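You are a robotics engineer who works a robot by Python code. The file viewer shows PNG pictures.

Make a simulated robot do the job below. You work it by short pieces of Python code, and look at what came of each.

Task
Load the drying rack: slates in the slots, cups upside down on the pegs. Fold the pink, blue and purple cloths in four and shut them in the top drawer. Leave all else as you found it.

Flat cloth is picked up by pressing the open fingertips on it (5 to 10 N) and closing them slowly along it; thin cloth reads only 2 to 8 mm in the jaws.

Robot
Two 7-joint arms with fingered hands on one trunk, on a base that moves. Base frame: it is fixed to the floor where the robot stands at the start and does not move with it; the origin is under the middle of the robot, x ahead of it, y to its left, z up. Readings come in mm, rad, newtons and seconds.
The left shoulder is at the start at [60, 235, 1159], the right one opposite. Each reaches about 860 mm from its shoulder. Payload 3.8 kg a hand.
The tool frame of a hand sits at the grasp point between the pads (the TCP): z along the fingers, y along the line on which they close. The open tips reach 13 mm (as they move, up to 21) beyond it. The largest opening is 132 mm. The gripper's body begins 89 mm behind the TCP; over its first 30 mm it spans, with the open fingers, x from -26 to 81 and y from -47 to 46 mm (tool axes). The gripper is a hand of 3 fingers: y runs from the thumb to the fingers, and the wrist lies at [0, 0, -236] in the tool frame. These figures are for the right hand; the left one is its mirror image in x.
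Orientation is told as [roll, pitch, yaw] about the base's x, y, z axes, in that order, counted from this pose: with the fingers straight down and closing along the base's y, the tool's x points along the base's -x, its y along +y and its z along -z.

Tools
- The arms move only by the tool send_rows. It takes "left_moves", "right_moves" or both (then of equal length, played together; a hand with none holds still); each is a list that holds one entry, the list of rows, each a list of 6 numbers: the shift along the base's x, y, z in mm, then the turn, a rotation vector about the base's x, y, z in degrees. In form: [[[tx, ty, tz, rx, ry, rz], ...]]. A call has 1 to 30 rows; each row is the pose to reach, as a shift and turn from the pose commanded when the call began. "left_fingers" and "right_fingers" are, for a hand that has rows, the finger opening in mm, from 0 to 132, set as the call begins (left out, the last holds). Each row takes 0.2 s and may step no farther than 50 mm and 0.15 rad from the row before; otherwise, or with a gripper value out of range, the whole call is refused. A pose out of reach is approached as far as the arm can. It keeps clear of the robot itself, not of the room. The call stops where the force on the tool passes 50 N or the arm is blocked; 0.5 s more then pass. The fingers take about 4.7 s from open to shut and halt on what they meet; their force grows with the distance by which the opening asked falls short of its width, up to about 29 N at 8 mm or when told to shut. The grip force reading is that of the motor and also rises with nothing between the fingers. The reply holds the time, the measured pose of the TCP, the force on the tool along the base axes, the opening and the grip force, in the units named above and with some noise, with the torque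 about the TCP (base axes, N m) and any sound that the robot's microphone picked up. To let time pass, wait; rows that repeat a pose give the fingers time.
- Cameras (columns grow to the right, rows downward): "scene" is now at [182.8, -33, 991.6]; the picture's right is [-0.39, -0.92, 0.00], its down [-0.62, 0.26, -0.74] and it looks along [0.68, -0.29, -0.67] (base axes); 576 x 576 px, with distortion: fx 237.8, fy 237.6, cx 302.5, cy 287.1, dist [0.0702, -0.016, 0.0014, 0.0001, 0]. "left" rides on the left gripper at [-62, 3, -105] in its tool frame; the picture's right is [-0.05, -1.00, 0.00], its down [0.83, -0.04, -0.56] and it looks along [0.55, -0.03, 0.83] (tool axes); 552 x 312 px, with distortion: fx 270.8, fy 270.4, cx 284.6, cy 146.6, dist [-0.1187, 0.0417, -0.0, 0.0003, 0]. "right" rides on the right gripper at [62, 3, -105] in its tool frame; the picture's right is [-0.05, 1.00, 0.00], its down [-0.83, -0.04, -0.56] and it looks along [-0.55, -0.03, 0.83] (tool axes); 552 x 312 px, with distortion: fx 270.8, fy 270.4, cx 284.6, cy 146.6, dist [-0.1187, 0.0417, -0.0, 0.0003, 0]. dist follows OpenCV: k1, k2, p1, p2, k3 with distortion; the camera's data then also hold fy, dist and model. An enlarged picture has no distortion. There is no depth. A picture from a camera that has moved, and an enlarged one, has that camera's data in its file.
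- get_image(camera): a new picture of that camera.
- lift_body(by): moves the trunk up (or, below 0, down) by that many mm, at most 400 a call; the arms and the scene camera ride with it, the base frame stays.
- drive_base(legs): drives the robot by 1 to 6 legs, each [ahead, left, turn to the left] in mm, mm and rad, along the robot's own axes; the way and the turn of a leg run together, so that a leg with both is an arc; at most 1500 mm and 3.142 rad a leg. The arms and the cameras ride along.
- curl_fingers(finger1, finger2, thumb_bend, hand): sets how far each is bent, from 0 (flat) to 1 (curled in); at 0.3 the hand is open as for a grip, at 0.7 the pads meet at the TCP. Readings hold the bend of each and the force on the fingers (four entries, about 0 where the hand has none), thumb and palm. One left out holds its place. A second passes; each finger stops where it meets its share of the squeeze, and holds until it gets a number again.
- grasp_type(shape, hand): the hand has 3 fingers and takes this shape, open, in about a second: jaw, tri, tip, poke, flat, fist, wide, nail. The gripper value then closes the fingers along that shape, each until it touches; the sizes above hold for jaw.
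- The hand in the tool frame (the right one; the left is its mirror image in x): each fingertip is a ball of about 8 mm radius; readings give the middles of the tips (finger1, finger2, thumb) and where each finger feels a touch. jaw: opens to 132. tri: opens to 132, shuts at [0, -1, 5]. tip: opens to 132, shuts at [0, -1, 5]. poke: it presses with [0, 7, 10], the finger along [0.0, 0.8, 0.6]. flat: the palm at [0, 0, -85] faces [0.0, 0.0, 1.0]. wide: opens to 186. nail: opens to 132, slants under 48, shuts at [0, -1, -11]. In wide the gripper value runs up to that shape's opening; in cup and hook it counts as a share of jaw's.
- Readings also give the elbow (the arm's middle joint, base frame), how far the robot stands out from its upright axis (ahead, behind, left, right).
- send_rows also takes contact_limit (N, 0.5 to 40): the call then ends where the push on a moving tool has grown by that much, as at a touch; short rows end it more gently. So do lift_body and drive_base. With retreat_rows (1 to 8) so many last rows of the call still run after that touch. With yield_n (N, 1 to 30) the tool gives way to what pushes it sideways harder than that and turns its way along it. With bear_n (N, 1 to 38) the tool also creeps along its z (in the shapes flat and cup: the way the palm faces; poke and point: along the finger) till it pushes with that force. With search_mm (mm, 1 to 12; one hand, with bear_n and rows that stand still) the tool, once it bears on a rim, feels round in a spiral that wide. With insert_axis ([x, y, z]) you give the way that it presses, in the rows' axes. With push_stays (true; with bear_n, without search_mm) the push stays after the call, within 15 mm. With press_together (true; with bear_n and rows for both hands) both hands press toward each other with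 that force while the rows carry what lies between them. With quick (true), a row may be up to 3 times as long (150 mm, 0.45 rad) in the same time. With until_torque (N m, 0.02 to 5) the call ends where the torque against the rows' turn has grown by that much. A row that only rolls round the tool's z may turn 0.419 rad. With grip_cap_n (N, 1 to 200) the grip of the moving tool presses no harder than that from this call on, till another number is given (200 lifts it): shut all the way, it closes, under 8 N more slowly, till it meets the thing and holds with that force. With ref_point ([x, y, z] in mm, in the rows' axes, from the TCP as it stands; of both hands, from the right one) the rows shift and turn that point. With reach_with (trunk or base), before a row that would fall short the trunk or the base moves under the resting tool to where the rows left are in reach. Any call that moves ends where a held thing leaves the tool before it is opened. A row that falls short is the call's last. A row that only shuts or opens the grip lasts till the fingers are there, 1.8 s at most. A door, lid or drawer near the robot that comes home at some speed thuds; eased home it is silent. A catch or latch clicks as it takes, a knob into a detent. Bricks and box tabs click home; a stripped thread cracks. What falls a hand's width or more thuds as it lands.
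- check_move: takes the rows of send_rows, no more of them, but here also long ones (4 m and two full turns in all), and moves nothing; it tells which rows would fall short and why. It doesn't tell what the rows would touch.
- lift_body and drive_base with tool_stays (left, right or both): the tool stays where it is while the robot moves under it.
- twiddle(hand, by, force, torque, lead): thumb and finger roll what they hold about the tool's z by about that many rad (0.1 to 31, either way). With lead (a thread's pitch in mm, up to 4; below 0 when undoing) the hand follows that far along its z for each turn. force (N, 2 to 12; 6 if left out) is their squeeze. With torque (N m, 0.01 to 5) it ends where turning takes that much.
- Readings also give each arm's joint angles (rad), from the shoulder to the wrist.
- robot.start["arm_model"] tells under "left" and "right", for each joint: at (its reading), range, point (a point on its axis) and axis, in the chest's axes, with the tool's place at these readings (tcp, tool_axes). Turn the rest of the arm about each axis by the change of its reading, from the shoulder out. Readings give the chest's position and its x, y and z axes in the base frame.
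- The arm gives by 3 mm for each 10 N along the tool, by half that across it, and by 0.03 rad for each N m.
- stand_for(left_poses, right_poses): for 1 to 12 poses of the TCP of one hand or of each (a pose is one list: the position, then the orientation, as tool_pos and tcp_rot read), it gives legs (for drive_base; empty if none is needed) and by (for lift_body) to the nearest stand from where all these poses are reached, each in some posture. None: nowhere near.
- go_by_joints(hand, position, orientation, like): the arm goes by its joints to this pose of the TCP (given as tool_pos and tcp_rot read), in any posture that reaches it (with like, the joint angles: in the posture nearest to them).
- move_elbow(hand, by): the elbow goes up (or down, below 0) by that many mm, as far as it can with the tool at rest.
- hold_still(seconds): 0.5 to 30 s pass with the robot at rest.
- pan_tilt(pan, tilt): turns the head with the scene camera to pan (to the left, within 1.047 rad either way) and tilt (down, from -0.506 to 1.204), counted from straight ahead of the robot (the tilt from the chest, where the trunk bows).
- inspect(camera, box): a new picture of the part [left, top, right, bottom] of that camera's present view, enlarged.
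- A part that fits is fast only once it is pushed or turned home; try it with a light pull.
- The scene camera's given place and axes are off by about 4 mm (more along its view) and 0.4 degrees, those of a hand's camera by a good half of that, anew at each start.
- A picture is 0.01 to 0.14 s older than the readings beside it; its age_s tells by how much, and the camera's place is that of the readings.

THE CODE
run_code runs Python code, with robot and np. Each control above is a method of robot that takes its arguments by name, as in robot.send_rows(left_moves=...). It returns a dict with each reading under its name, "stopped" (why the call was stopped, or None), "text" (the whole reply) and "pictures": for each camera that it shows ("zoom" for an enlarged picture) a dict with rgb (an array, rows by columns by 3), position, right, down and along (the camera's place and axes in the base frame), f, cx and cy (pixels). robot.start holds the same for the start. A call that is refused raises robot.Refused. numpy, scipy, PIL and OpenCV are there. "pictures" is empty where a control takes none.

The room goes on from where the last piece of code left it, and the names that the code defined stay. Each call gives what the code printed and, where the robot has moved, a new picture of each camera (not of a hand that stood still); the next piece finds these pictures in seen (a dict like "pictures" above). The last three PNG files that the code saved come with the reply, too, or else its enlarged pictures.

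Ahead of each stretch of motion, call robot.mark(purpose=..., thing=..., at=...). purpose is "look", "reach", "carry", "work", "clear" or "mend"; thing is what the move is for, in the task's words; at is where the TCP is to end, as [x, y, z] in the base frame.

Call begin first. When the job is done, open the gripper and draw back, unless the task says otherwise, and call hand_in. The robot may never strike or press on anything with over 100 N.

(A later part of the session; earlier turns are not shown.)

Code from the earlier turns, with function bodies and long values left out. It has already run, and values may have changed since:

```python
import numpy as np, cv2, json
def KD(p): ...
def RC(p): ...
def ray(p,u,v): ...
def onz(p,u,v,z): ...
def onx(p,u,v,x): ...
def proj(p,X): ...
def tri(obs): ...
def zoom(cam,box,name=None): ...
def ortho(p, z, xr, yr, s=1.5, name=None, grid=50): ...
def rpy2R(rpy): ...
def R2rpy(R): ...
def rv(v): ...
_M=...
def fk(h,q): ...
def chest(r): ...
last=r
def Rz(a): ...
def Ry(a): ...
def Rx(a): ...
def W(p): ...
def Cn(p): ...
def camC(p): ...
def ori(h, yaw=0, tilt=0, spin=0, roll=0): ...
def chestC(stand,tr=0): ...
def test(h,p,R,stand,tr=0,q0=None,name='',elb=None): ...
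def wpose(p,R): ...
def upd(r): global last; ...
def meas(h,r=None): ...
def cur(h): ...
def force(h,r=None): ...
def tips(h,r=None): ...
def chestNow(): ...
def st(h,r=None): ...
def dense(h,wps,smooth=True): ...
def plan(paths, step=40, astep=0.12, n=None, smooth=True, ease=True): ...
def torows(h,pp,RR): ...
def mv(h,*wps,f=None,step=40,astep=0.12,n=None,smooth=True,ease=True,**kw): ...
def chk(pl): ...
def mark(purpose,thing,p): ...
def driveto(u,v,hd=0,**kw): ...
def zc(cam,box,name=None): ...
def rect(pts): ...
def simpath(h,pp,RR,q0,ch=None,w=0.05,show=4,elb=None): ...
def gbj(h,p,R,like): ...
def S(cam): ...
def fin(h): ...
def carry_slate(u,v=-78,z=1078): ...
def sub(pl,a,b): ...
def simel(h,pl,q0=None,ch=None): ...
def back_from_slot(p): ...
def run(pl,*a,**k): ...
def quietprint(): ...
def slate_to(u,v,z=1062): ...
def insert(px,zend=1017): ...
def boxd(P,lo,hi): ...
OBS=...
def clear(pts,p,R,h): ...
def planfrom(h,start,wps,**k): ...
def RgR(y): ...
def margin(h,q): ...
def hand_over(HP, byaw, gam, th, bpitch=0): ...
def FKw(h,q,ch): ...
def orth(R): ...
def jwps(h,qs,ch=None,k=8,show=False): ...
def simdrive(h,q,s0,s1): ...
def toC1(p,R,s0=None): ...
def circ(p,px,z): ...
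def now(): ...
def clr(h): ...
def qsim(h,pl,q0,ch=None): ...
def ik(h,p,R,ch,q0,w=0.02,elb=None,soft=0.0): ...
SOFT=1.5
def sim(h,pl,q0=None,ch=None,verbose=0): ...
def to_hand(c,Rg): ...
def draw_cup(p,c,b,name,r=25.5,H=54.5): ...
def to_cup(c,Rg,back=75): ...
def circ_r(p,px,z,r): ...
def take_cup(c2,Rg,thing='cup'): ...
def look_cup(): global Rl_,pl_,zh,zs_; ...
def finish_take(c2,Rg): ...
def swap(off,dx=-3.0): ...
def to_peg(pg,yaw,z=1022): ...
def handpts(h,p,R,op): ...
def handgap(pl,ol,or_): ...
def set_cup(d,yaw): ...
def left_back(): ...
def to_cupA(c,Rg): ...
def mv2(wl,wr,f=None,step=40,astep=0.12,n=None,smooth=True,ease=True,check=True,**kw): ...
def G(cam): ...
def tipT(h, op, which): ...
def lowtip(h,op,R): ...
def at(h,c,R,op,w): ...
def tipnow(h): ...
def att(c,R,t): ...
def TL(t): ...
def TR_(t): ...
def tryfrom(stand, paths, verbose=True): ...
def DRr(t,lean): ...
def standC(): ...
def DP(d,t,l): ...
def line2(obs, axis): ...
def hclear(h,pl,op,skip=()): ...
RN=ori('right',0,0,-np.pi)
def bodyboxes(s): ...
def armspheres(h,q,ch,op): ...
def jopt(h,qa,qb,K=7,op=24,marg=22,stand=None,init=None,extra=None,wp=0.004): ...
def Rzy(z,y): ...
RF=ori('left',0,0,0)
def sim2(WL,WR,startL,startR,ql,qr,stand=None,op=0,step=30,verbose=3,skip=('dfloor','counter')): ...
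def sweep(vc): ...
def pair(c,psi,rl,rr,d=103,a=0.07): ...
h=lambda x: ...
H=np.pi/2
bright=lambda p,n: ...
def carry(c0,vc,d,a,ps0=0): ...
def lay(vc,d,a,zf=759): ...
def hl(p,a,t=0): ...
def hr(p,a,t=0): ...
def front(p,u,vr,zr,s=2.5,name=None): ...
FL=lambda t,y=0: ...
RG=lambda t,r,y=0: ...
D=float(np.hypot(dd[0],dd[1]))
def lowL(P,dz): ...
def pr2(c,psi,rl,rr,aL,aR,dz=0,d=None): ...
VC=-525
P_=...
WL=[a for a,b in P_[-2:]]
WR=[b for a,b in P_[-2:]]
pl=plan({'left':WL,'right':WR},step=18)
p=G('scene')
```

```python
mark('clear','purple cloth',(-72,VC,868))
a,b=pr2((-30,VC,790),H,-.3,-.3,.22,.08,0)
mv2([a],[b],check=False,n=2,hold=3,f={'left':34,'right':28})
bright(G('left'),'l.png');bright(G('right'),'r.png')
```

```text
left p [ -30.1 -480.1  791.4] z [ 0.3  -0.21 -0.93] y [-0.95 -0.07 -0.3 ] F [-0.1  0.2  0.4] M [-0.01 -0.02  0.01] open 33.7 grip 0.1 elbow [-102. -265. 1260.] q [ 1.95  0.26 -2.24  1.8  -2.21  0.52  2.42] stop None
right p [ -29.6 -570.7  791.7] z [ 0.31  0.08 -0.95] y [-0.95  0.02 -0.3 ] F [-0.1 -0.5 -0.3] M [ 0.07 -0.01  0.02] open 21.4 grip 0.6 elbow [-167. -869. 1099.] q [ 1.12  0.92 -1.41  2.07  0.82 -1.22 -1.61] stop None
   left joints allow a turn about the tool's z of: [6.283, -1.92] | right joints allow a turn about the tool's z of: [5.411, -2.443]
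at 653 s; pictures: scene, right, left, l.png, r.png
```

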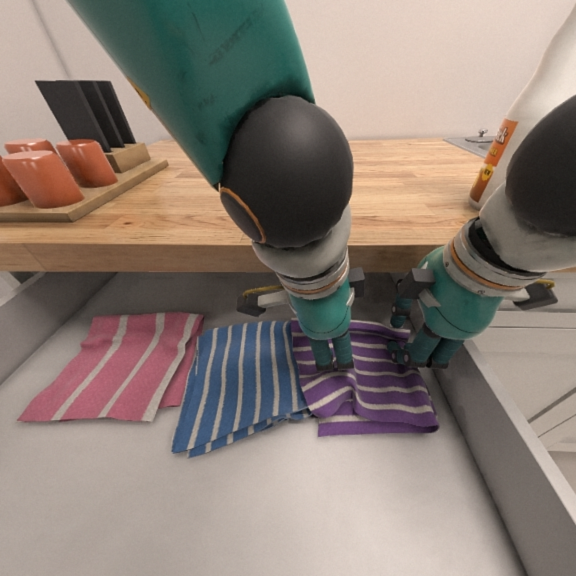

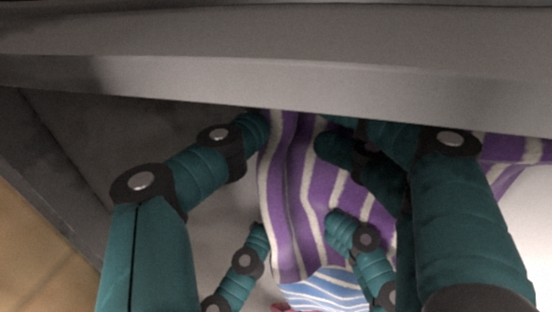

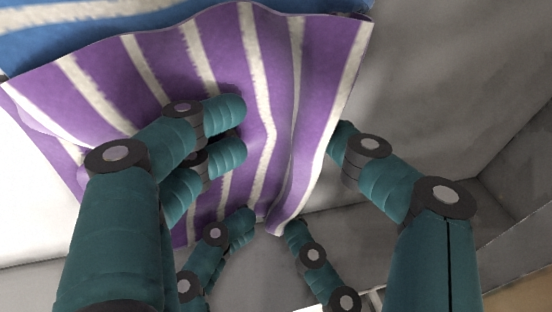

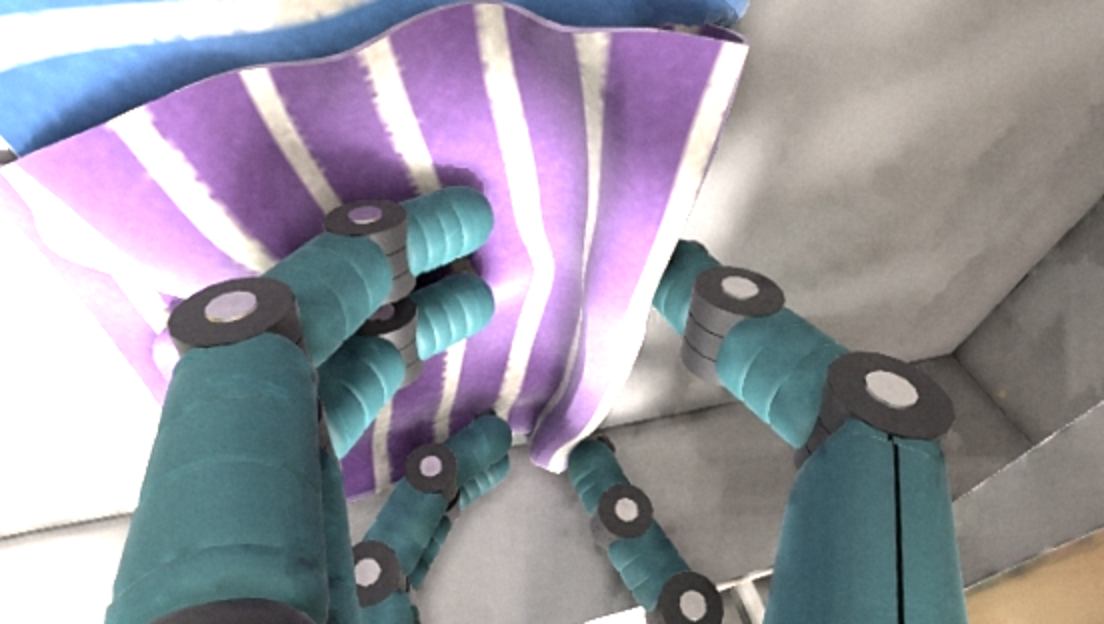

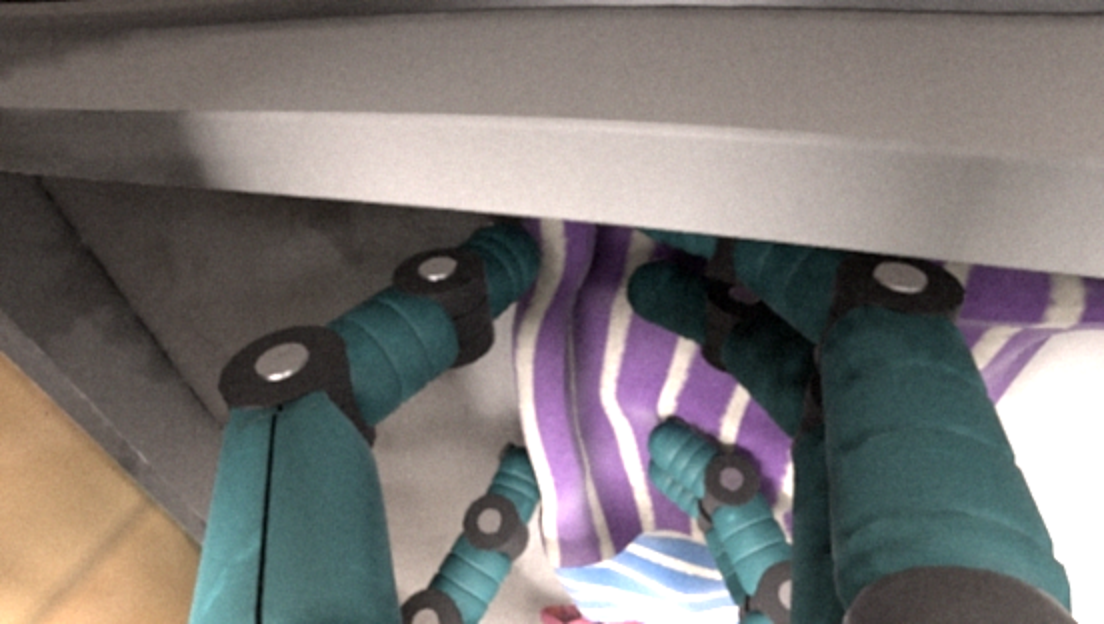

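```python
print(tips('left'),tips('right'))
Pw=[pr2((-29,VC,800),H,-.46,-.46,.22,.08),pr2((-30,VC,812),H,-.54,-.54,.22,.08),pr2((-46,VC+4,843),H,-.44,-.44,.22,.08),pr2((-68,VC+10,885),H,-.26,-.26,.22,.08)]
ql,qr,pl=sim2([a for a,b in Pw],[b for a,b in Pw],cur('left'),cur('right'),last['left_joint angles'],last['right_joint angles'],op=34,step=14,verbose=1)
t=chk(pl)
```

```text
[[ -52.65 -471.24  776.53]
 [ -52.76 -495.1   782.55]
 [  -4.97 -478.8   795.35]] [[ -45.24 -581.66  780.59]
 [ -45.23 -557.35  782.72]
 [ -10.22 -570.75  794.05]]
0 [ -29. -480.  793.] e0 gap 28 body 58 lhead obs 7 rdright mar 0.34 lJ3 el [-101. -263. 1256.] [-170. -870. 1096.]
1 [ -29. -480.  800.] e0 gap 27 body 35 lhead obs 8 rdright mar 0.35 rJ4 el [-100. -262. 1249.] [-175. -873. 1088.]
2 [ -30. -480.  813.] e0 gap 25 body 18 lhead obs 9 rdright mar 0.29 rJ4 el [-101. -265. 1251.] [-178. -876. 1086.]
3 [ -34. -479.  824.] e0 gap 26 body 21 lhead obs 9 rdright mar 0.27 rJ4 el [-103. -261. 1266.] [-175. -877. 1096.]
4 [ -41. -477.  835.] e0 gap 27 body 22 lhead obs 14 rdright mar 0.25 rJ4 el [-105. -257. 1281.] [-172. -877. 1104.]
5 [ -48. -475.  846.] e0 gap 27 body 24 lhead obs 16 rdright mar 0.23 rJ4 el [-108. -253. 1296.] [-169. -877. 1112.]
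6 [ -53. -474.  857.] e0 gap 28 body 29 lhead obs 22 rdright mar 0.23 rJ4 el [-113. -250. 1312.] [-166. -876. 1121.]
7 [ -59. -472.  868.] e0 gap 28 body 33 lhead obs 25 rdright mar 0.22 rJ4 el [-119. -248. 1328.] [-163. -876. 1130.]
8 [ -65. -471.  879.] e0 gap 29 body 37 lhead obs 32 rdright mar 0.22 rJ4 el [-125. -247. 1344.] [-161. -875. 1138.]
9 [ -68. -470.  885.] e0 gap 29 body 38 lhead obs 37 rdright mar 0.23 rJ4 el [-129. -247. 1352.] [-160. -875. 1142.]
ALL e0 gap 25 body 18 lhead obs 7 rdright mar 0.22 rJ4 [ 2.2   0.4  -2.19  2.05 -1.97  0.5   2.32] [ 1.23  0.99 -1.27  2.29  1.06 -1.42 -1.54]
every row is in reach
left fingertips at the last pose, as now bent (base frame): [[314.0, -298.0, 872.0], [310.0, -322.0, 878.0], [361.0, -314.0, 889.0]]
right fingertips at the last pose, as now bent (base frame): [[304.0, -409.0, 875.0], [307.0, -386.0, 877.0], [341.0, -404.0, 886.0]]
at 653 s; pictures: scene
```

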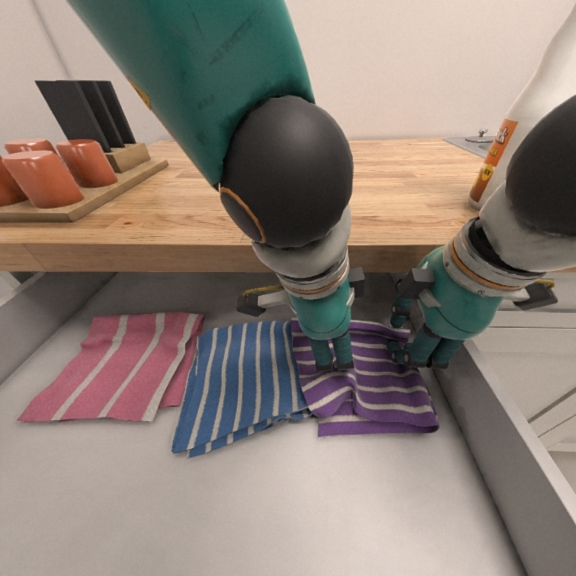

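```python
run(pl,contact_limit=6)
p=G('scene');ortho(p,765,(-220,80),(-640,-240),2.4,'o.png',25)
bright(G('left'),'l.png');bright(G('right'),'r.png')
```

```text
left p [ -67.9 -470.1  885.6] z [ 0.27 -0.21 -0.94] y [-0.96 -0.06 -0.26] F [-0.3 -0.   0.2] M [ 0.03 -0.05  0.02] open 33.7 grip 0.2 elbow [-114. -212. 1322.] q [ 2.07  0.49 -2.05  2.05 -1.98  0.67  2.22] stop None
right p [ -68.6 -560.8  885. ] z [ 0.27  0.08 -0.96] y [-0.96  0.02 -0.27] F [ 0.1 -0.5 -0.4] M [0.07 0.02 0.02] open 27.7 grip 0.1 elbow [-160. -875. 1145.] q [ 1.24  0.99 -1.29  2.3   1.04 -1.41 -1.52] stop None
   left joints allow a turn about the tool's z of: [6.283, -1.92] | right joints allow a turn about the tool's z of: [4.887, -1.571]
at 658 s; pictures: scene, right, left, o.png, l.png, r.png
```

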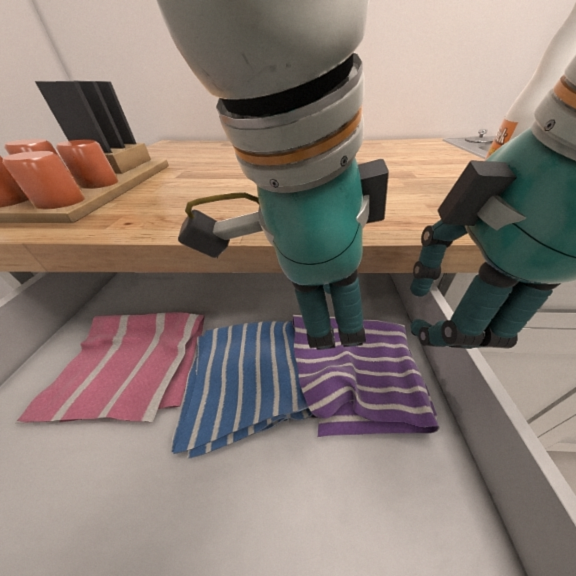

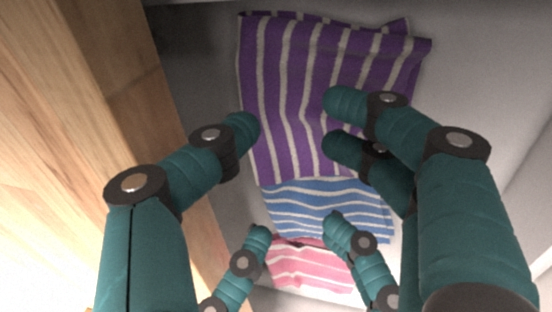

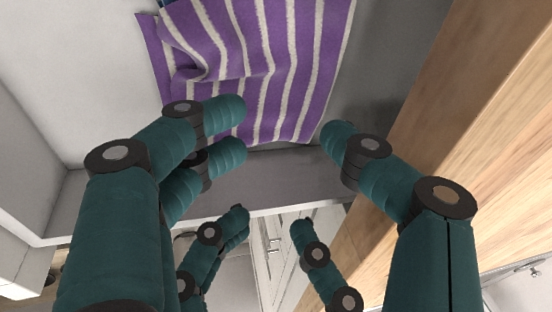

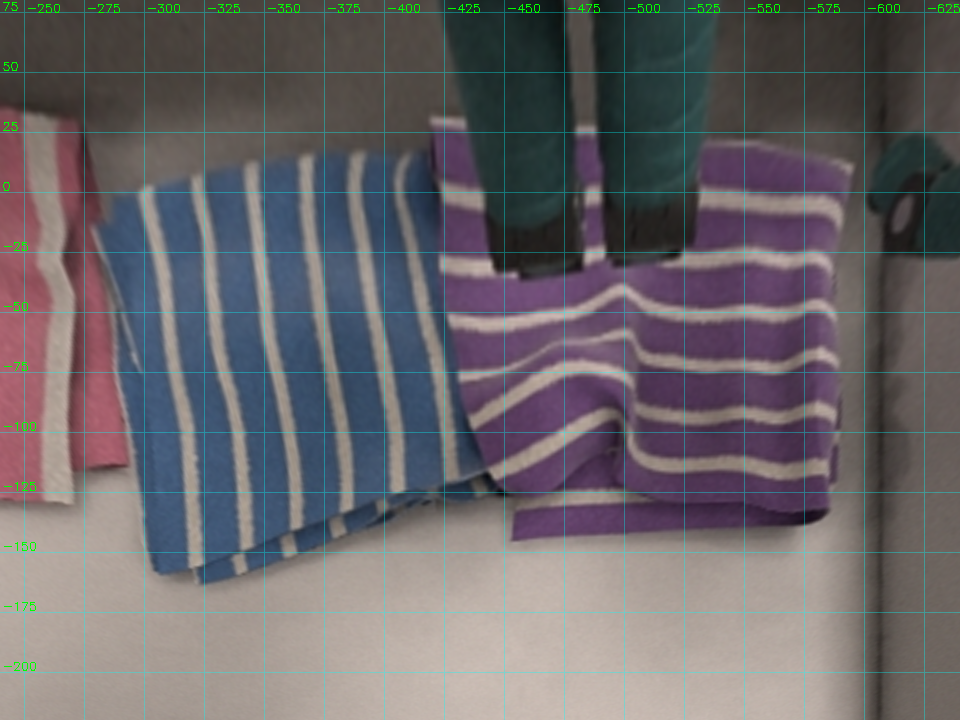

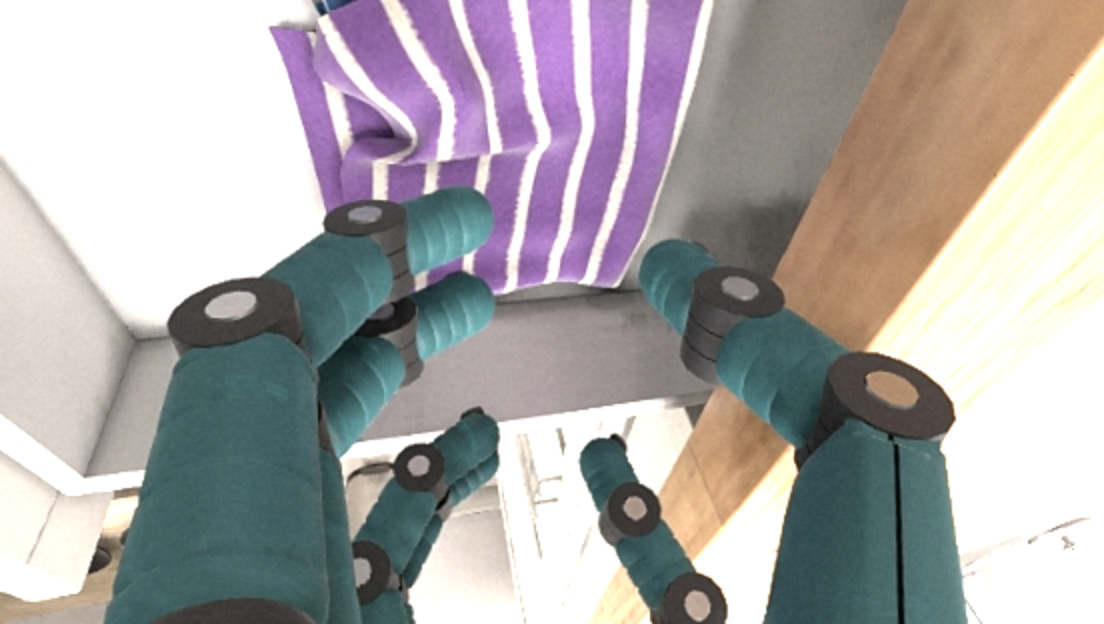

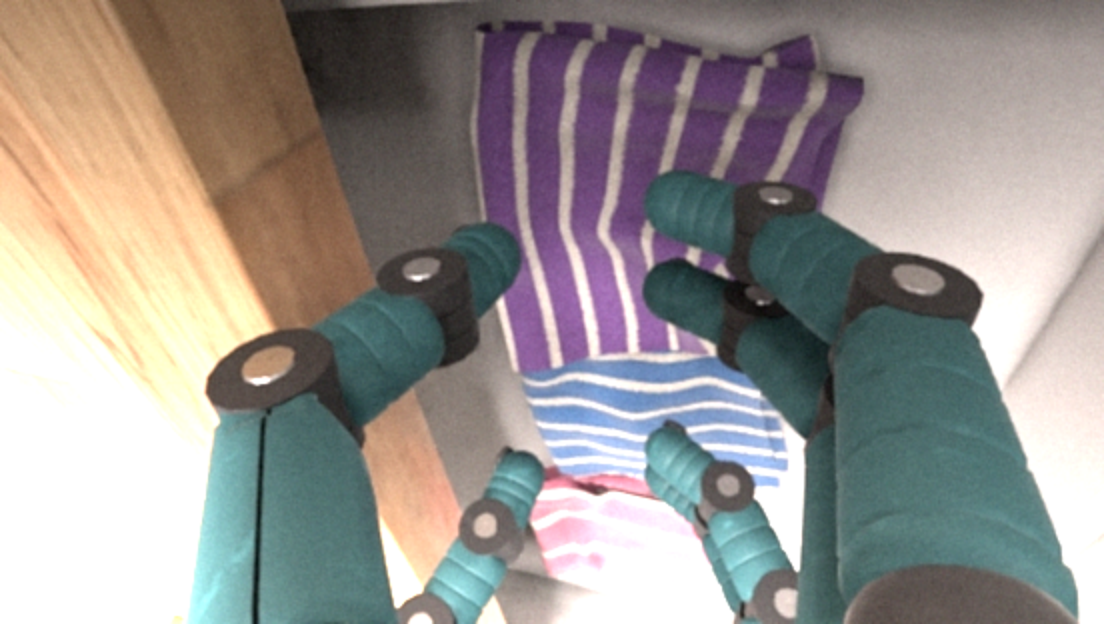

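```python
zs=zc('scene',[285,305,445,455],'zs.png');zl=zc('left',[125,0,365,150],'zl.png');zr=zc('right',[225,0,445,200],'zr.png')
```

```text
at 658 s; pictures: zs.png, zl.png, zr.png
```

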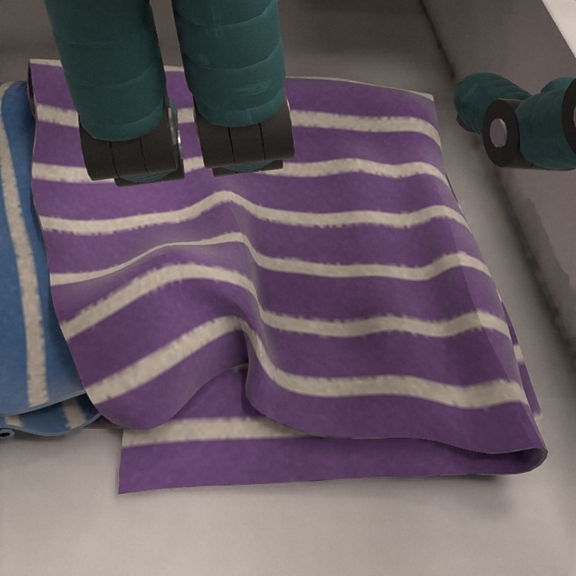

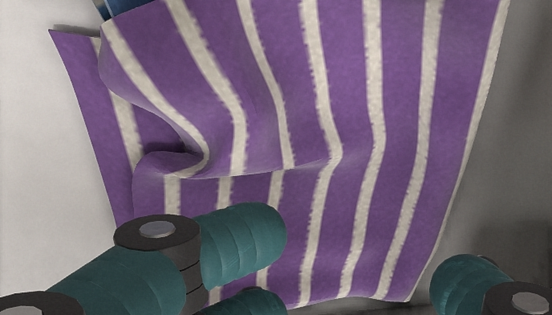

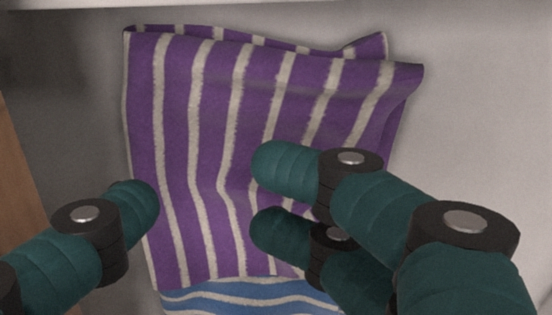

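```python
print('wrinkle s1',tri([(zs,238,322),(zl,207,160)]))
print('wrinkle s2',tri([(zs,185,271),(zl,238,110)]))
print('bump s4',tri([(zs,228,197),(zl,337,155)]))
print('corner L bottom',tri([(zs,119,493),(zl,49,29)]))
print('top L s1 end',tri([(zs,90,397),(zl,108,25)]))
print('far right',tri([(zs,433,95),(zr,124,32)]),tri([(zs,433,95),(zl,410,300)]))
print('near right top',tri([(zs,547,453),(zr,423,66)]))
print('near right bottom',tri([(zs,540,415),(zr,386,32)]))
print('far left',tri([(zs,29,60),(zr,155,290)]))
print('s3 right top',tri([(zs,462,260),(zr,285,62)]))
```

```text
wrinkle s1 (array([-101.03, -494.72,  786.61]), [3.3, 3.3])
wrinkle s2 (array([ -87.16, -476.92,  789.05]), [0.4, 0.4])
bump s4 (array([ -49.78, -498.75,  780.28]), [3.0, 3.0])
corner L bottom (array([-145.15, -456.12,  768.78]), [3.3, 3.3])
top L s1 end (array([-125.1 , -447.82,  786.83]), [3.7, 3.7])
far right (array([  -3.99, -587.84,  779.58]), [1.5, 1.5]) (array([  -2.85, -587.22,  783.87]), [2.6, 2.6])
near right top (array([-142.02, -574.76,  786.86]), [0.6, 0.6])
near right bottom (array([-126.34, -584.61,  772.73]), [1.2, 1.2])
far left (array([  -3.92, -422.26,  798.68]), [1.4, 1.4])
s3 right top (array([ -82.62, -573.67,  783.79]), [3.4, 3.4])
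at 658 s; pictures: none, as the robot has not moved
```

```python
ch=chestNow()
for hh in ('left','right'):
    p_,R_,pts=FKw(hh,np.array(last[hh+'_joint angles']),ch);print(hh,np.round(pts,0).tolist())
```

```text
left [[-438.0, -266.0, 1183.0], [-417.0, -206.0, 1209.0], [-329.0, -201.0, 1248.0], [-114.0, -211.0, 1322.0], [-100.0, -284.0, 1255.0], [-131.0, -420.0, 1108.0], [-116.0, -431.0, 1056.0]]
right [[-434.0, -614.0, 1183.0], [-413.0, -679.0, 1194.0], [-343.0, -744.0, 1181.0], [-160.0, -875.0, 1145.0], [-132.0, -780.0, 1129.0], [-133.0, -579.0, 1111.0], [-118.0, -574.0, 1059.0]]
at 658 s; pictures: none, as the robot has not moved
```

```python
PL=lambda p,a,t,y:(np.array(p,float),Rz(y)@hl((0,0,0),a,t)[1])
WLp=[PL((-72,-464,840),.17,.2,.2),PL((-65,-464,806),.1,.1,.36),PL((-61,-465,777),.08,.03,.4)]
WRp=[(np.array((-78,-590,905.)),cur('right')[1]),(np.array((-85,-610,920.)),DRr(.32,.2)),(np.array((-90,-620,925.)),DRr(.36,.28))]
ql,qr,plp=sim2(WLp,WRp,cur('left'),cur('right'),last['left_joint angles'],last['right_joint angles'],op=56,step=14,verbose=2)
print(DRr(.95,.62).round(2))
def tryR(stand,W_,q0,op=0,skip=('dfront','dbar','dsub','dright','dleft','dfloor'),verbose=1):
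    s=np.array(stand,float);ch=chestC(s);B=bodyboxes(s);q=np.array(q0,float);rg=_M['right']['rng'];out=[]
    for p,R in W_:
        q,e,pts=ik('right',p,R,ch,q,w=0.05,soft=SOFT);P,r,_,_=armspheres('right',q,ch,op)
        mb=min(((boxd(P[:-3],lo,hi)-r[:-3]).min(),n) for n,(lo,hi) in B.items());mo=min(((boxd(P,lo,hi)-r).min(),n) for n,(lo,hi) in OBS.items() if n not in skip)
        m=np.minimum(q-rg[:,0],rg[:,1]-q);out.append((e,mb[0],mo[0],m.min()))
        if verbose: print(np.round(p),'e%.0f body %.0f %s obs %.0f %s mar %.2f J%d'%(e,*mb,*mo,m.min(),m.argmin()+1),q.round(2),pts[3].round(0))
    return q,np.array(out)
for u0 in (-470,-490,-510):
    print(u0)
    tryR([u0,-438,.01],[(np.array((-200,-560,925.)),DRr(.6,.45)),(np.array((-300,-490,900.)),DRr(.85,.62)),(np.array((-300,-480,830.)),DRr(.95,.62)),(np.array((-140,-480,825.)),DRr(1.1,.5)),(np.array((20,-480,820.)),DRr(1.3,.35))],qr)
```

```text
0 [ -69. -469.  878.] e0 gap 34 body 41 lhead obs 33 rdright mar 0.21 rJ4 el [-112. -214. 1317.] [-163. -879. 1149.]
2 [ -72. -464.  851.] e0 gap 57 body 42 lhead obs 34 rdright mar 0.16 rJ4 el [-106. -225. 1295.] [-175. -896. 1160.]
4 [ -70. -464.  824.] e0 gap 80 body 57 lhead obs 43 rdright mar 0.09 rJ4 el [-101. -235. 1271.] [-202. -923. 1173.]
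6 [ -64. -464.  797.] e0 gap 92 body 73 lhead obs 50 rdright mar 0.03 rJ4 el [ -96. -238. 1242.] [-239. -951. 1185.]
8 [ -61. -465.  777.] e0 gap 102 body 81 lhead obs 53 rdright mar 0.02 rJ4 el [ -94. -236. 1220.] [-278. -963. 1111.]
ALL e0 gap 34 body 41 lhead obs 32 rdright mar 0.02 rJ4 [ 1.8   0.32 -2.05  1.66 -1.59  0.74  2.09] [ 0.69  1.26 -0.68  2.49  1.08 -1.31 -1.88]
[[ 0.47 -0.58  0.66]
 [-0.81  0.    0.58]
 [-0.34 -0.81 -0.47]]
-470
[-200. -560.  925.] e83 body 69 head obs 118 counter mar 0.02 J4 [ 0.09  0.08 -0.    2.49  0.61 -1.86 -2.91] [-446. -706.  858.]
[-300. -490.  900.] e74 body -40 chest obs 283 counter mar 0.02 J4 [-0.72  0.46 -0.7   2.49  0.1  -0.43 -2.98] [-700. -788.  978.]
[-300. -480.  830.] e1 body -34 chest obs 286 counter mar 0.02 J4 [-0.71  0.47 -0.7   2.49  0.05 -0.48 -2.98] [-697. -792.  976.]
[-140. -480.  825.] e0 body 9 chest obs 130 counter mar 0.19 J7 [-0.27  0.31 -0.6   2.28 -0.05 -0.63 -2.81] [-570. -761.  885.]
[  20. -480.  820.] e0 body 40 chest obs 3 counter mar 0.26 J7 [ 0.06  0.1  -0.45  1.84 -0.23 -0.45 -2.74] [-457. -701.  858.]
-490
[-200. -560.  925.] e67 body 69 head obs 129 counter mar 0.02 J4 [ 0.13  0.05 -0.    2.49  0.56 -1.89 -2.91] [-452. -696.  859.]
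[-300. -490.  900.] e73 body -32 chest obs 276 counter mar 0.02 J4 [-0.63  0.43 -0.65  2.49  0.18 -0.53 -2.98] [-695. -787.  954.]
[-300. -480.  830.] e0 body -34 chest obs 286 counter mar 0.02 J4 [-0.61  0.5  -0.71  2.49 -0.01 -0.54 -2.85] [-689. -805.  957.]
[-140. -480.  825.] e0 body 25 chest obs 130 counter mar 0.25 J7 [-0.19  0.33 -0.6   2.25 -0.04 -0.65 -2.75] [-564. -768.  879.]
[  20. -480.  820.] e0 body 51 chest obs 3 counter mar 0.28 J7 [ 0.12  0.11 -0.44  1.79 -0.22 -0.44 -2.72] [-457. -702.  859.]
-510
[-200. -560.  925.] e51 body 71 head obs 141 counter mar 0.02 J4 [ 0.16  0.03 -0.    2.49  0.52 -1.91 -2.91] [-461. -689.  860.]
[-300. -490.  900.] e70 body -10 chest obs 269 counter mar 0.02 J4 [-0.53  0.4  -0.6   2.49  0.26 -0.64 -2.98] [-689. -784.  932.]
[-300. -480.  830.] e0 body -19 chest obs 286 counter mar 0.03 J4 [-0.54  0.47 -0.69  2.48  0.04 -0.59 -2.85] [-691. -802.  942.]
[-140. -480.  825.] e0 body 36 chest obs 130 counter mar 0.25 J7 [-0.13  0.32 -0.57  2.21 -0.01 -0.66 -2.76] [-564. -767.  874.]
[  20. -480.  820.] e0 body 62 chest obs 3 counter mar 0.28 J7 [ 0.18  0.11 -0.42  1.73 -0.2  -0.44 -2.72] [-457. -701.  861.]
at 658 s; pictures: none, as the robot has not moved
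```

```python
WRp=[((-67,-568,925),TR_(.2)),((-55,-574,960),TR_(.12)),((-45,-576,975),TR_(.08))]
WLp=[PL((-72,-464,840),.17,.2,.2),PL((-66,-464,810),.1,.1,.36),PL((-62,-465,798),.08,.05,.4)]
ql,qr,plp=sim2(WLp+[PL((-61,-465,777),.08,.03,.4)],WRp+WRp[-1:],cur('left'),cur('right'),last['left_joint angles'],last['right_joint angles'],op=56,step=16,verbose=2)
plp=plan({'left':WLp,'right':WRp},step=20);t=chk(plp)
```

```text
0 [ -69. -468.  877.] e0 gap 30 body 41 lhead obs 38 rdright mar 0.23 rJ4 el [-112. -215. 1316.] [-158. -873. 1150.]
2 [ -72. -464.  847.] e0 gap 43 body 43 lhead obs 59 rdright mar 0.25 rJ4 el [-105. -227. 1291.] [-150. -866. 1170.]
4 [ -69. -464.  821.] e0 gap 35 body 61 lhead obs 86 rdright mar 0.31 rJ4 el [-100. -236. 1267.] [-149. -866. 1188.]
6 [ -62. -465.  799.] e0 gap 44 body 77 lhead obs 95 ldright mar 0.42 rJ4 el [ -96. -235. 1240.] [-147. -864. 1203.]
8 [ -61. -465.  777.] e0 gap 55 body 81 lhead obs 95 ldright mar 0.42 rJ4 el [ -94. -236. 1220.] [-147. -863. 1203.]
ALL e0 gap 30 body 41 lhead obs 38 rdright mar 0.23 rJ4 [ 1.79  0.32 -2.05  1.66 -1.59  0.74  2.09] [ 1.44  1.01 -1.15  2.09  1.52 -1.58 -1.75]
every row is in reach
left fingertips at the last pose, as now bent (base frame): [[315.0, -302.0, 792.0], [321.0, -325.0, 794.0], [367.0, -301.0, 796.0]]
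right fingertips at the last pose, as now bent (base frame): [[319.0, -428.0, 969.0], [323.0, -404.0, 969.0], [365.0, -423.0, 973.0]]
at 658 s; pictures: scene
```

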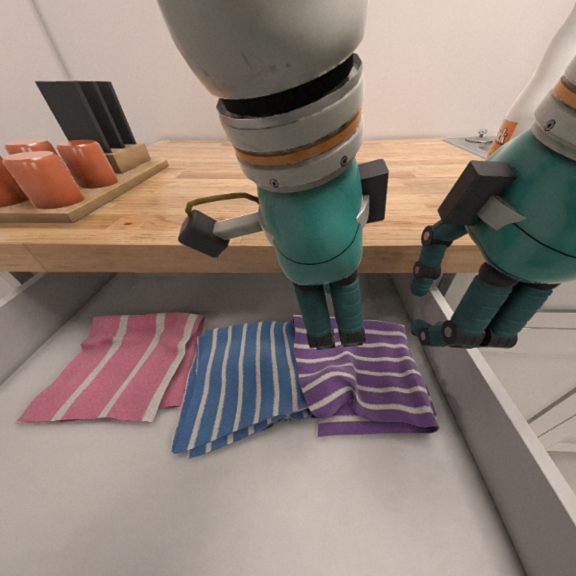

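```python
ql,qr,_=sim2(WLp+[PL((-61,-465,777),.08,.03,.4)],WRp+WRp[-1:],cur('left'),cur('right'),last['left_joint angles'],last['right_joint angles'],op=56,step=12,verbose=1,skip=('dfloor',))
```

```text
(WL, WR, startL, startR, ql, qr, stand=None, op=0, step=30, verbose=3, skip=('dfloor', 'counter'))
0 [ -69. -469.  879.] e0 gap 29 body 41 lhead obs 15 rcounter mar 0.23 rJ4 el [-112. -214. 1318.] [-158. -873. 1149.]
1 [ -71. -467.  868.] e0 gap 32 body 41 lhead obs 14 lcounter mar 0.23 rJ4 el [-109. -218. 1308.] [-155. -871. 1156.]
2 [ -72. -465.  857.] e0 gap 38 body 41 lhead obs 12 lcounter mar 0.24 rJ4 el [-107. -223. 1299.] [-152. -869. 1163.]
3 [ -72. -464.  846.] e0 gap 43 body 43 lhead obs 13 lcounter mar 0.25 rJ4 el [-105. -227. 1291.] [-150. -866. 1170.]
4 [ -72. -464.  836.] e0 gap 41 body 47 lhead obs 12 lcounter mar 0.26 rJ4 el [-103. -232. 1282.] [-148. -865. 1177.]
5 [ -71. -464.  827.] e0 gap 37 body 55 lhead obs 10 lcounter mar 0.29 rJ4 el [-101. -235. 1274.] [-149. -866. 1184.]
6 [ -68. -464.  818.] e0 gap 35 body 63 lhead obs 7 lcounter mar 0.32 rJ4 el [-100. -237. 1265.] [-149. -866. 1190.]
7 [ -66. -464.  810.] e0 gap 35 body 68 lhead obs 5 lcounter mar 0.35 rJ4 el [ -98. -238. 1255.] [-148. -866. 1196.]
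8 [ -63. -465.  803.] e0 gap 42 body 74 lhead obs 6 lcounter mar 0.40 rJ4 el [ -96. -237. 1245.] [-147. -864. 1201.]
9 [ -62. -465.  794.] e0 gap 46 body 78 lhead obs 13 lcounter mar 0.42 rJ4 el [ -95. -235. 1235.] [-146. -863. 1203.]
10 [ -61. -465.  783.] e0 gap 52 body 80 lhead obs 16 lcounter mar 0.42 rJ4 el [ -95. -236. 1226.] [-146. -863. 1203.]
11 [ -61. -465.  777.] e0 gap 55 body 81 lhead obs 16 lcounter mar 0.42 rJ4 el [ -94. -236. 1220.] [-146. -863. 1203.]
ALL e0 gap 29 body 41 lhead obs 5 lcounter mar 0.23 rJ4 [ 1.8   0.32 -2.05  1.66 -1.59  0.73  2.09] [ 1.44  1.01 -1.15  2.09  1.52 -1.58 -1.75]
at 658 s; pictures: none, as the robot has not moved
```

```python
mark('work','purple cloth',(-61,-465,777))
run(plp,{'left':56,'right':50})
mv('left',PL((-61,-465,774),.08,.03,.4),n=3,contact_limit=4);print(tips('left'))
mark('clear','purple cloth',(-100,-440,870))
mv('left',PL((-67,-464,812),.1,.1,.36),PL((-100,-435,865),.1,0,.2),step=25)
p=G('scene');ortho(p,770,(-220,80),(-640,-240),2.4,'o.png',25)
zs=zc('scene',[285,305,445,455],'zs.png');bright(G('left'),'l.png')
```

```text
left p [ -61.3 -464.4  799. ] z [ 0.09 -0.05 -0.99] y [-0.92 -0.39 -0.06] F [-0.   0.2  0.2] M [-0.01 -0.02  0.02] open 55.1 grip 0.1 elbow [ -96. -238. 1242.] q [ 1.86  0.34 -2.05  1.72 -1.6   0.74  2.14] stop None
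right p [ -44.9 -575.9  974.7] z [ 0.09  0.   -1.  ] y [-1.    0.   -0.09] F [ 0.  -0.3 -0.3] M [0.05 0.02 0.01] open 49.5 grip 0.0 elbow [-148. -865. 1204.] q [ 1.44  1.02 -1.16  2.1   1.51 -1.57 -1.74] stop None
   left joints allow a turn about the tool's z of: [5.061, -0.873] | right joints allow a turn about the tool's z of: [4.712, -1.222]
left p [ -60.3 -464.4  785.3] z [ 0.08 -0.05 -1.  ] y [-0.92 -0.39 -0.05] F [-0.2  0.1  0.3] M [ 0.01 -0.04  0.01] open 55.4 grip 0.1 elbow [ -95. -239. 1230.] q [ 1.82  0.32 -2.05  1.68 -1.6   0.74  2.12] stop stopped in row 3 (left hand): the force on the tool changed by as much as was asked; the commanded pose now lies on the row's line, as far along as the tool got
   left joints allow a turn about the tool's z of: [5.061, -0.873] | stopped in row 3 (left hand): the force on the tool changed by as much as was asked; the commanded pose now lies on the row's line, as far along as the tool got
[[ -97.51 -467.97  777.83]
 [ -88.04 -490.77  778.99]
 [ -26.19 -450.23  782.72]]
left p [-100.9 -436.   867.1] z [ 0.02 -0.1  -0.99] y [-0.98 -0.2   0.  ] F [-0.   0.2  0.1] M [-0.01 -0.01  0.01] open 55.4 grip 0.1 elbow [-107. -187. 1298.] q [ 1.97  0.54 -2.    1.98 -1.52  0.74  1.92] stop None
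   left joints allow a turn about the tool's z of: [4.887, -1.047]
at 664 s; pictures: scene, right, left, o.png, zs.png, l.png
```

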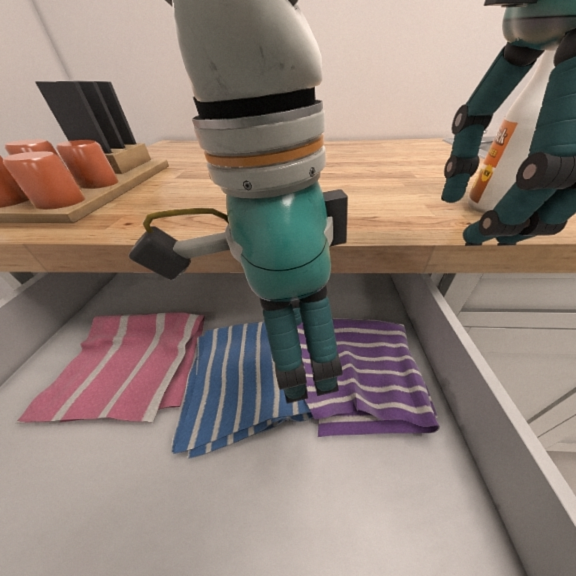

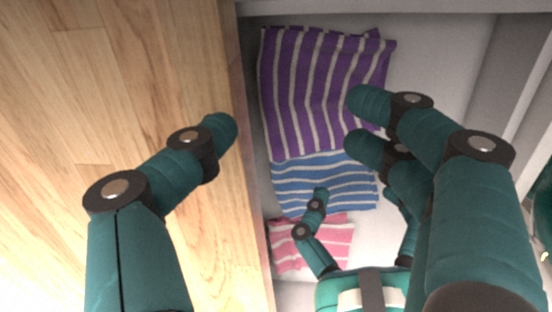

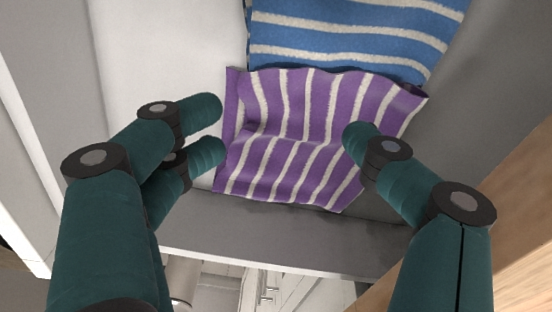

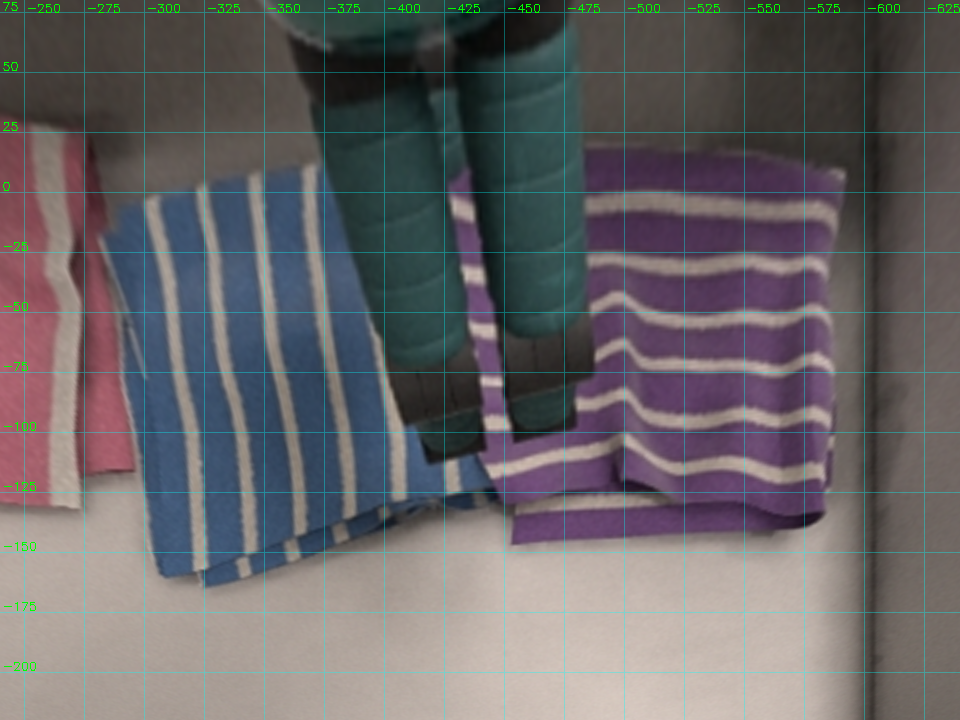

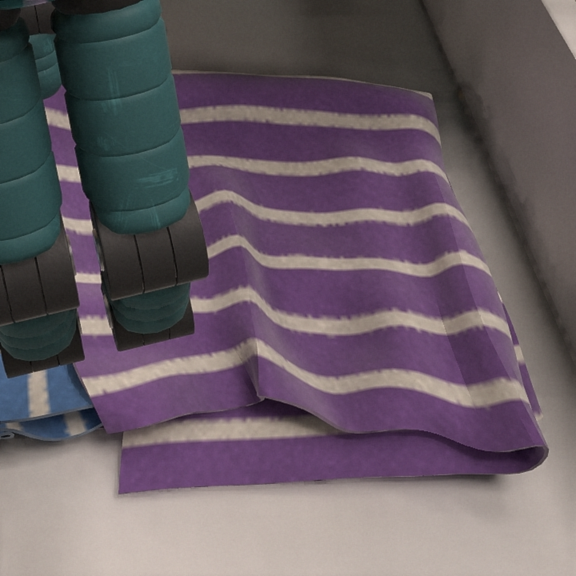

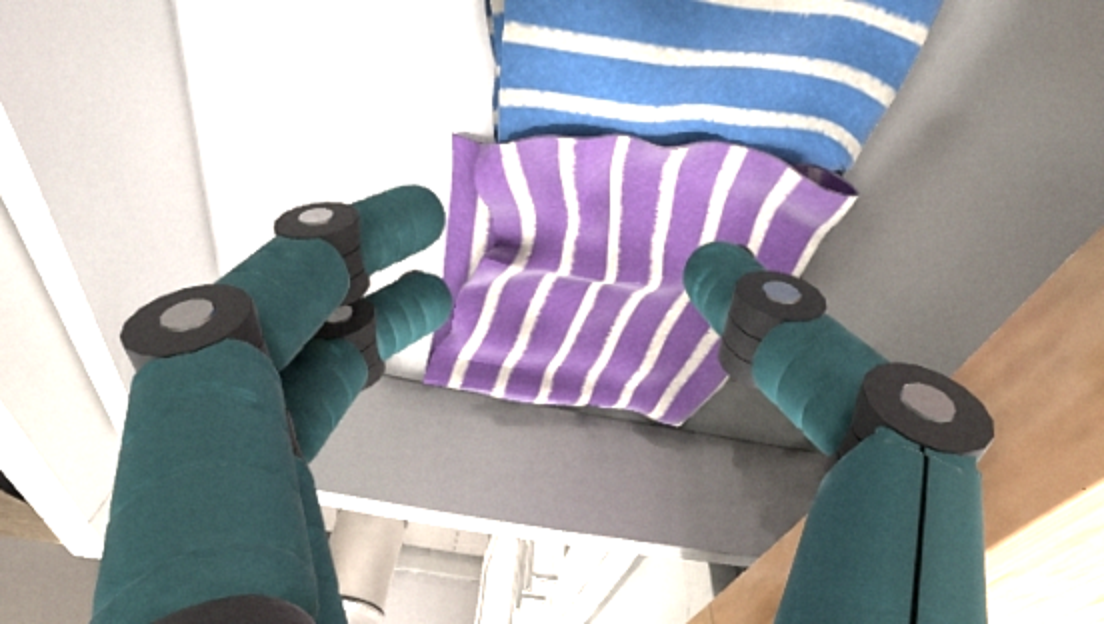

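```python
ft=np.array([0,38,5.])
S1=[att((-297,-280,852),TL(-.58),ft)]
WL=[((-165,-360,888),TL(-.28)),((-235,-295,890),TL(-.52)),att((-299,-280,898),TL(-.6),ft)]
pull=[att((-240,-280,852),TL(-.4),ft),att((-180,-280,852),TL(-.18),ft),att((-126,-280,852),TL(0),ft)]
Wall=WL+S1+pull
ql,qr,_=sim2(Wall,[cur('right')]*len(Wall),cur('left'),cur('right'),last['left_joint angles'],last['right_joint angles'],op=60,step=30,verbose=1,skip=('dfloor','dfront','dsub','dbar'))
pl=plan({'left':Wall},step=30);t=chk(pl)
```

```text
0 [-109. -425.  870.] e0 gap 83 body 58 lhead obs 34 lcounter mar 0.42 rJ4 el [-108. -175. 1299.] [-147. -863. 1204.]
1 [-126. -403.  879.] e0 gap 98 body 45 lhead obs 47 rcounter mar 0.42 rJ4 el [-110. -153. 1298.] [-147. -863. 1204.]
2 [-144. -382.  885.] e0 gap 112 body 32 lhead obs 47 rcounter mar 0.42 rJ4 el [-113. -135. 1296.] [-147. -863. 1204.]
3 [-163. -362.  888.] e0 gap 124 body 20 lhead obs 47 rcounter mar 0.42 rJ4 el [-116. -120. 1291.] [-147. -863. 1204.]
4 [-183. -341.  889.] e0 gap 144 body 9 lhead obs 47 rcounter mar 0.39 lJ4 el [-121. -100. 1287.] [-147. -863. 1204.]
5 [-203. -321.  890.] e0 gap 165 body 9 lhead obs 47 rcounter mar 0.35 lJ4 el [-128.  -80. 1282.] [-147. -863. 1204.]
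6 [-225. -302.  890.] e0 gap 184 body 25 lhead obs 47 rcounter mar 0.32 lJ4 el [-134.  -63. 1277.] [-147. -863. 1204.]
7 [-251. -286.  888.] e0 gap 202 body 27 lhead obs 47 rcounter mar 0.27 lJ4 el [-140.  -49. 1270.] [-147. -863. 1204.]
8 [-265. -280.  874.] e0 gap 211 body 31 lhead obs 47 rcounter mar 0.27 lJ4 el [-138.  -47. 1257.] [-147. -863. 1204.]
9 [-263. -280.  839.] e0 gap 216 body 41 lchest obs 47 rcounter mar 0.32 lJ4 el [-130.  -56. 1234.] [-147. -863. 1204.]
10 [-250. -280.  837.] e0 gap 215 body 43 lhead obs 47 rcounter mar 0.31 lJ4 el [-130.  -57. 1240.] [-147. -863. 1204.]
11 [-216. -280.  840.] e0 gap 209 body 50 lhead obs 47 rcounter mar 0.35 lJ4 el [-132.  -57. 1253.] [-147. -863. 1204.]
12 [-186. -280.  844.] e0 gap 206 body 60 lhead obs 47 rcounter mar 0.36 lJ4 el [-134.  -57. 1264.] [-147. -863. 1204.]
13 [-158. -280.  848.] e0 gap 204 body 70 lhead obs 47 rcounter mar 0.36 lJ4 el [-136.  -58. 1275.] [-147. -863. 1204.]
14 [-130. -280.  852.] e0 gap 203 body 81 lhead obs 47 rcounter mar 0.37 lJ4 el [-138.  -59. 1283.] [-147. -863. 1204.]
15 [-102. -280.  855.] e0 gap 202 body 93 lhead obs 25 lcounter mar 0.39 lJ4 el [-139.  -60. 1288.] [-147. -863. 1204.]
16 [ -88. -280.  857.] e0 gap 202 body 100 rhead obs 13 lcounter mar 0.39 lJ4 el [-139.  -61. 1290.] [-147. -863. 1204.]
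ALL e0 gap 83 body 9 lhead obs 13 lcounter mar 0.27 lJ4 [ 1.87  0.93 -2.09  2.12 -1.62  0.85  1.47] [ 1.44  1.01 -1.16  2.09  1.52 -1.57 -1.75]
every row is in reach
left fingertips at the last pose, as now bent (base frame): [[308.0, -103.0, 853.0], [305.0, -127.0, 853.0], [379.0, -126.0, 854.0]]
at 664 s; pictures: scene
```

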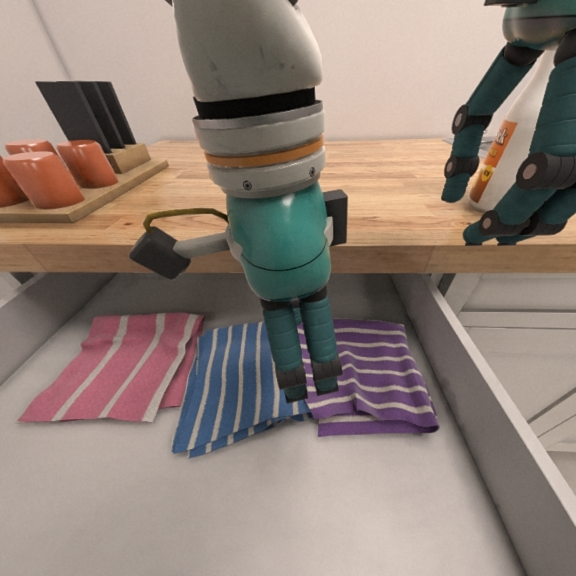

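```python
WL=[((-150,-340,884),TL(-.28)),((-228,-288,888),TL(-.52)),att((-299,-280,895),TL(-.6),ft)]
ql,qr,_=sim2(WL,[cur('right')]*3,cur('left'),cur('right'),last['left_joint angles'],last['right_joint angles'],op=60,step=30,verbose=0,skip=('dfloor',))
mark('reach','top drawer',S1[0][0])
mv('left',*WL,f=60,step=35)
plf=G('left');bright(plf,'l.png');print(tips('left'))
for q in [(-284,-330,868),(-284,-420,868),(-264,-330,868),(-264,-420,868),(-310,-330,797),(-310,-420,797)]: print(q,(np.array(proj(plf,np.array(q,float)))*2).round(0))
zc('scene',[0,290,460,480],'z.png')
```

```text
ALL e0 gap 85 body 26 lhead obs 10 ldsub mar 0.27 lJ4 [ 1.75  0.94 -2.03  2.25 -1.08  0.99  1.22] [ 1.44  1.01 -1.16  2.09  1.52 -1.57 -1.75]
left p [-265.2 -280.5  878.5] z [-0.56  0.   -0.83] y [-0.83 -0.    0.56] F [-0.3  0.2  0. ] M [-0.   -0.05  0.03] open 59.4 grip 0.1 elbow [-138.  -50. 1263.] q [ 1.76  0.94 -2.04  2.25 -1.08  0.99  1.23] stop None
   left joints allow a turn about the tool's z of: [4.363, -2.269]
[[-299.28 -268.73  896.15]
 [-298.47 -292.93  896.01]
 [-235.85 -280.38  852.28]]
(-284, -330, 868) [530. 370.]
(-284, -420, 868) [527. 535.]
(-264, -330, 868) [585. 399.]
(-264, -420, 868) [568. 563.]
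(-310, -330, 797) [585. 254.]
(-310, -420, 797) [572. 407.]
at 667 s; pictures: scene, left, l.png, z.png
```

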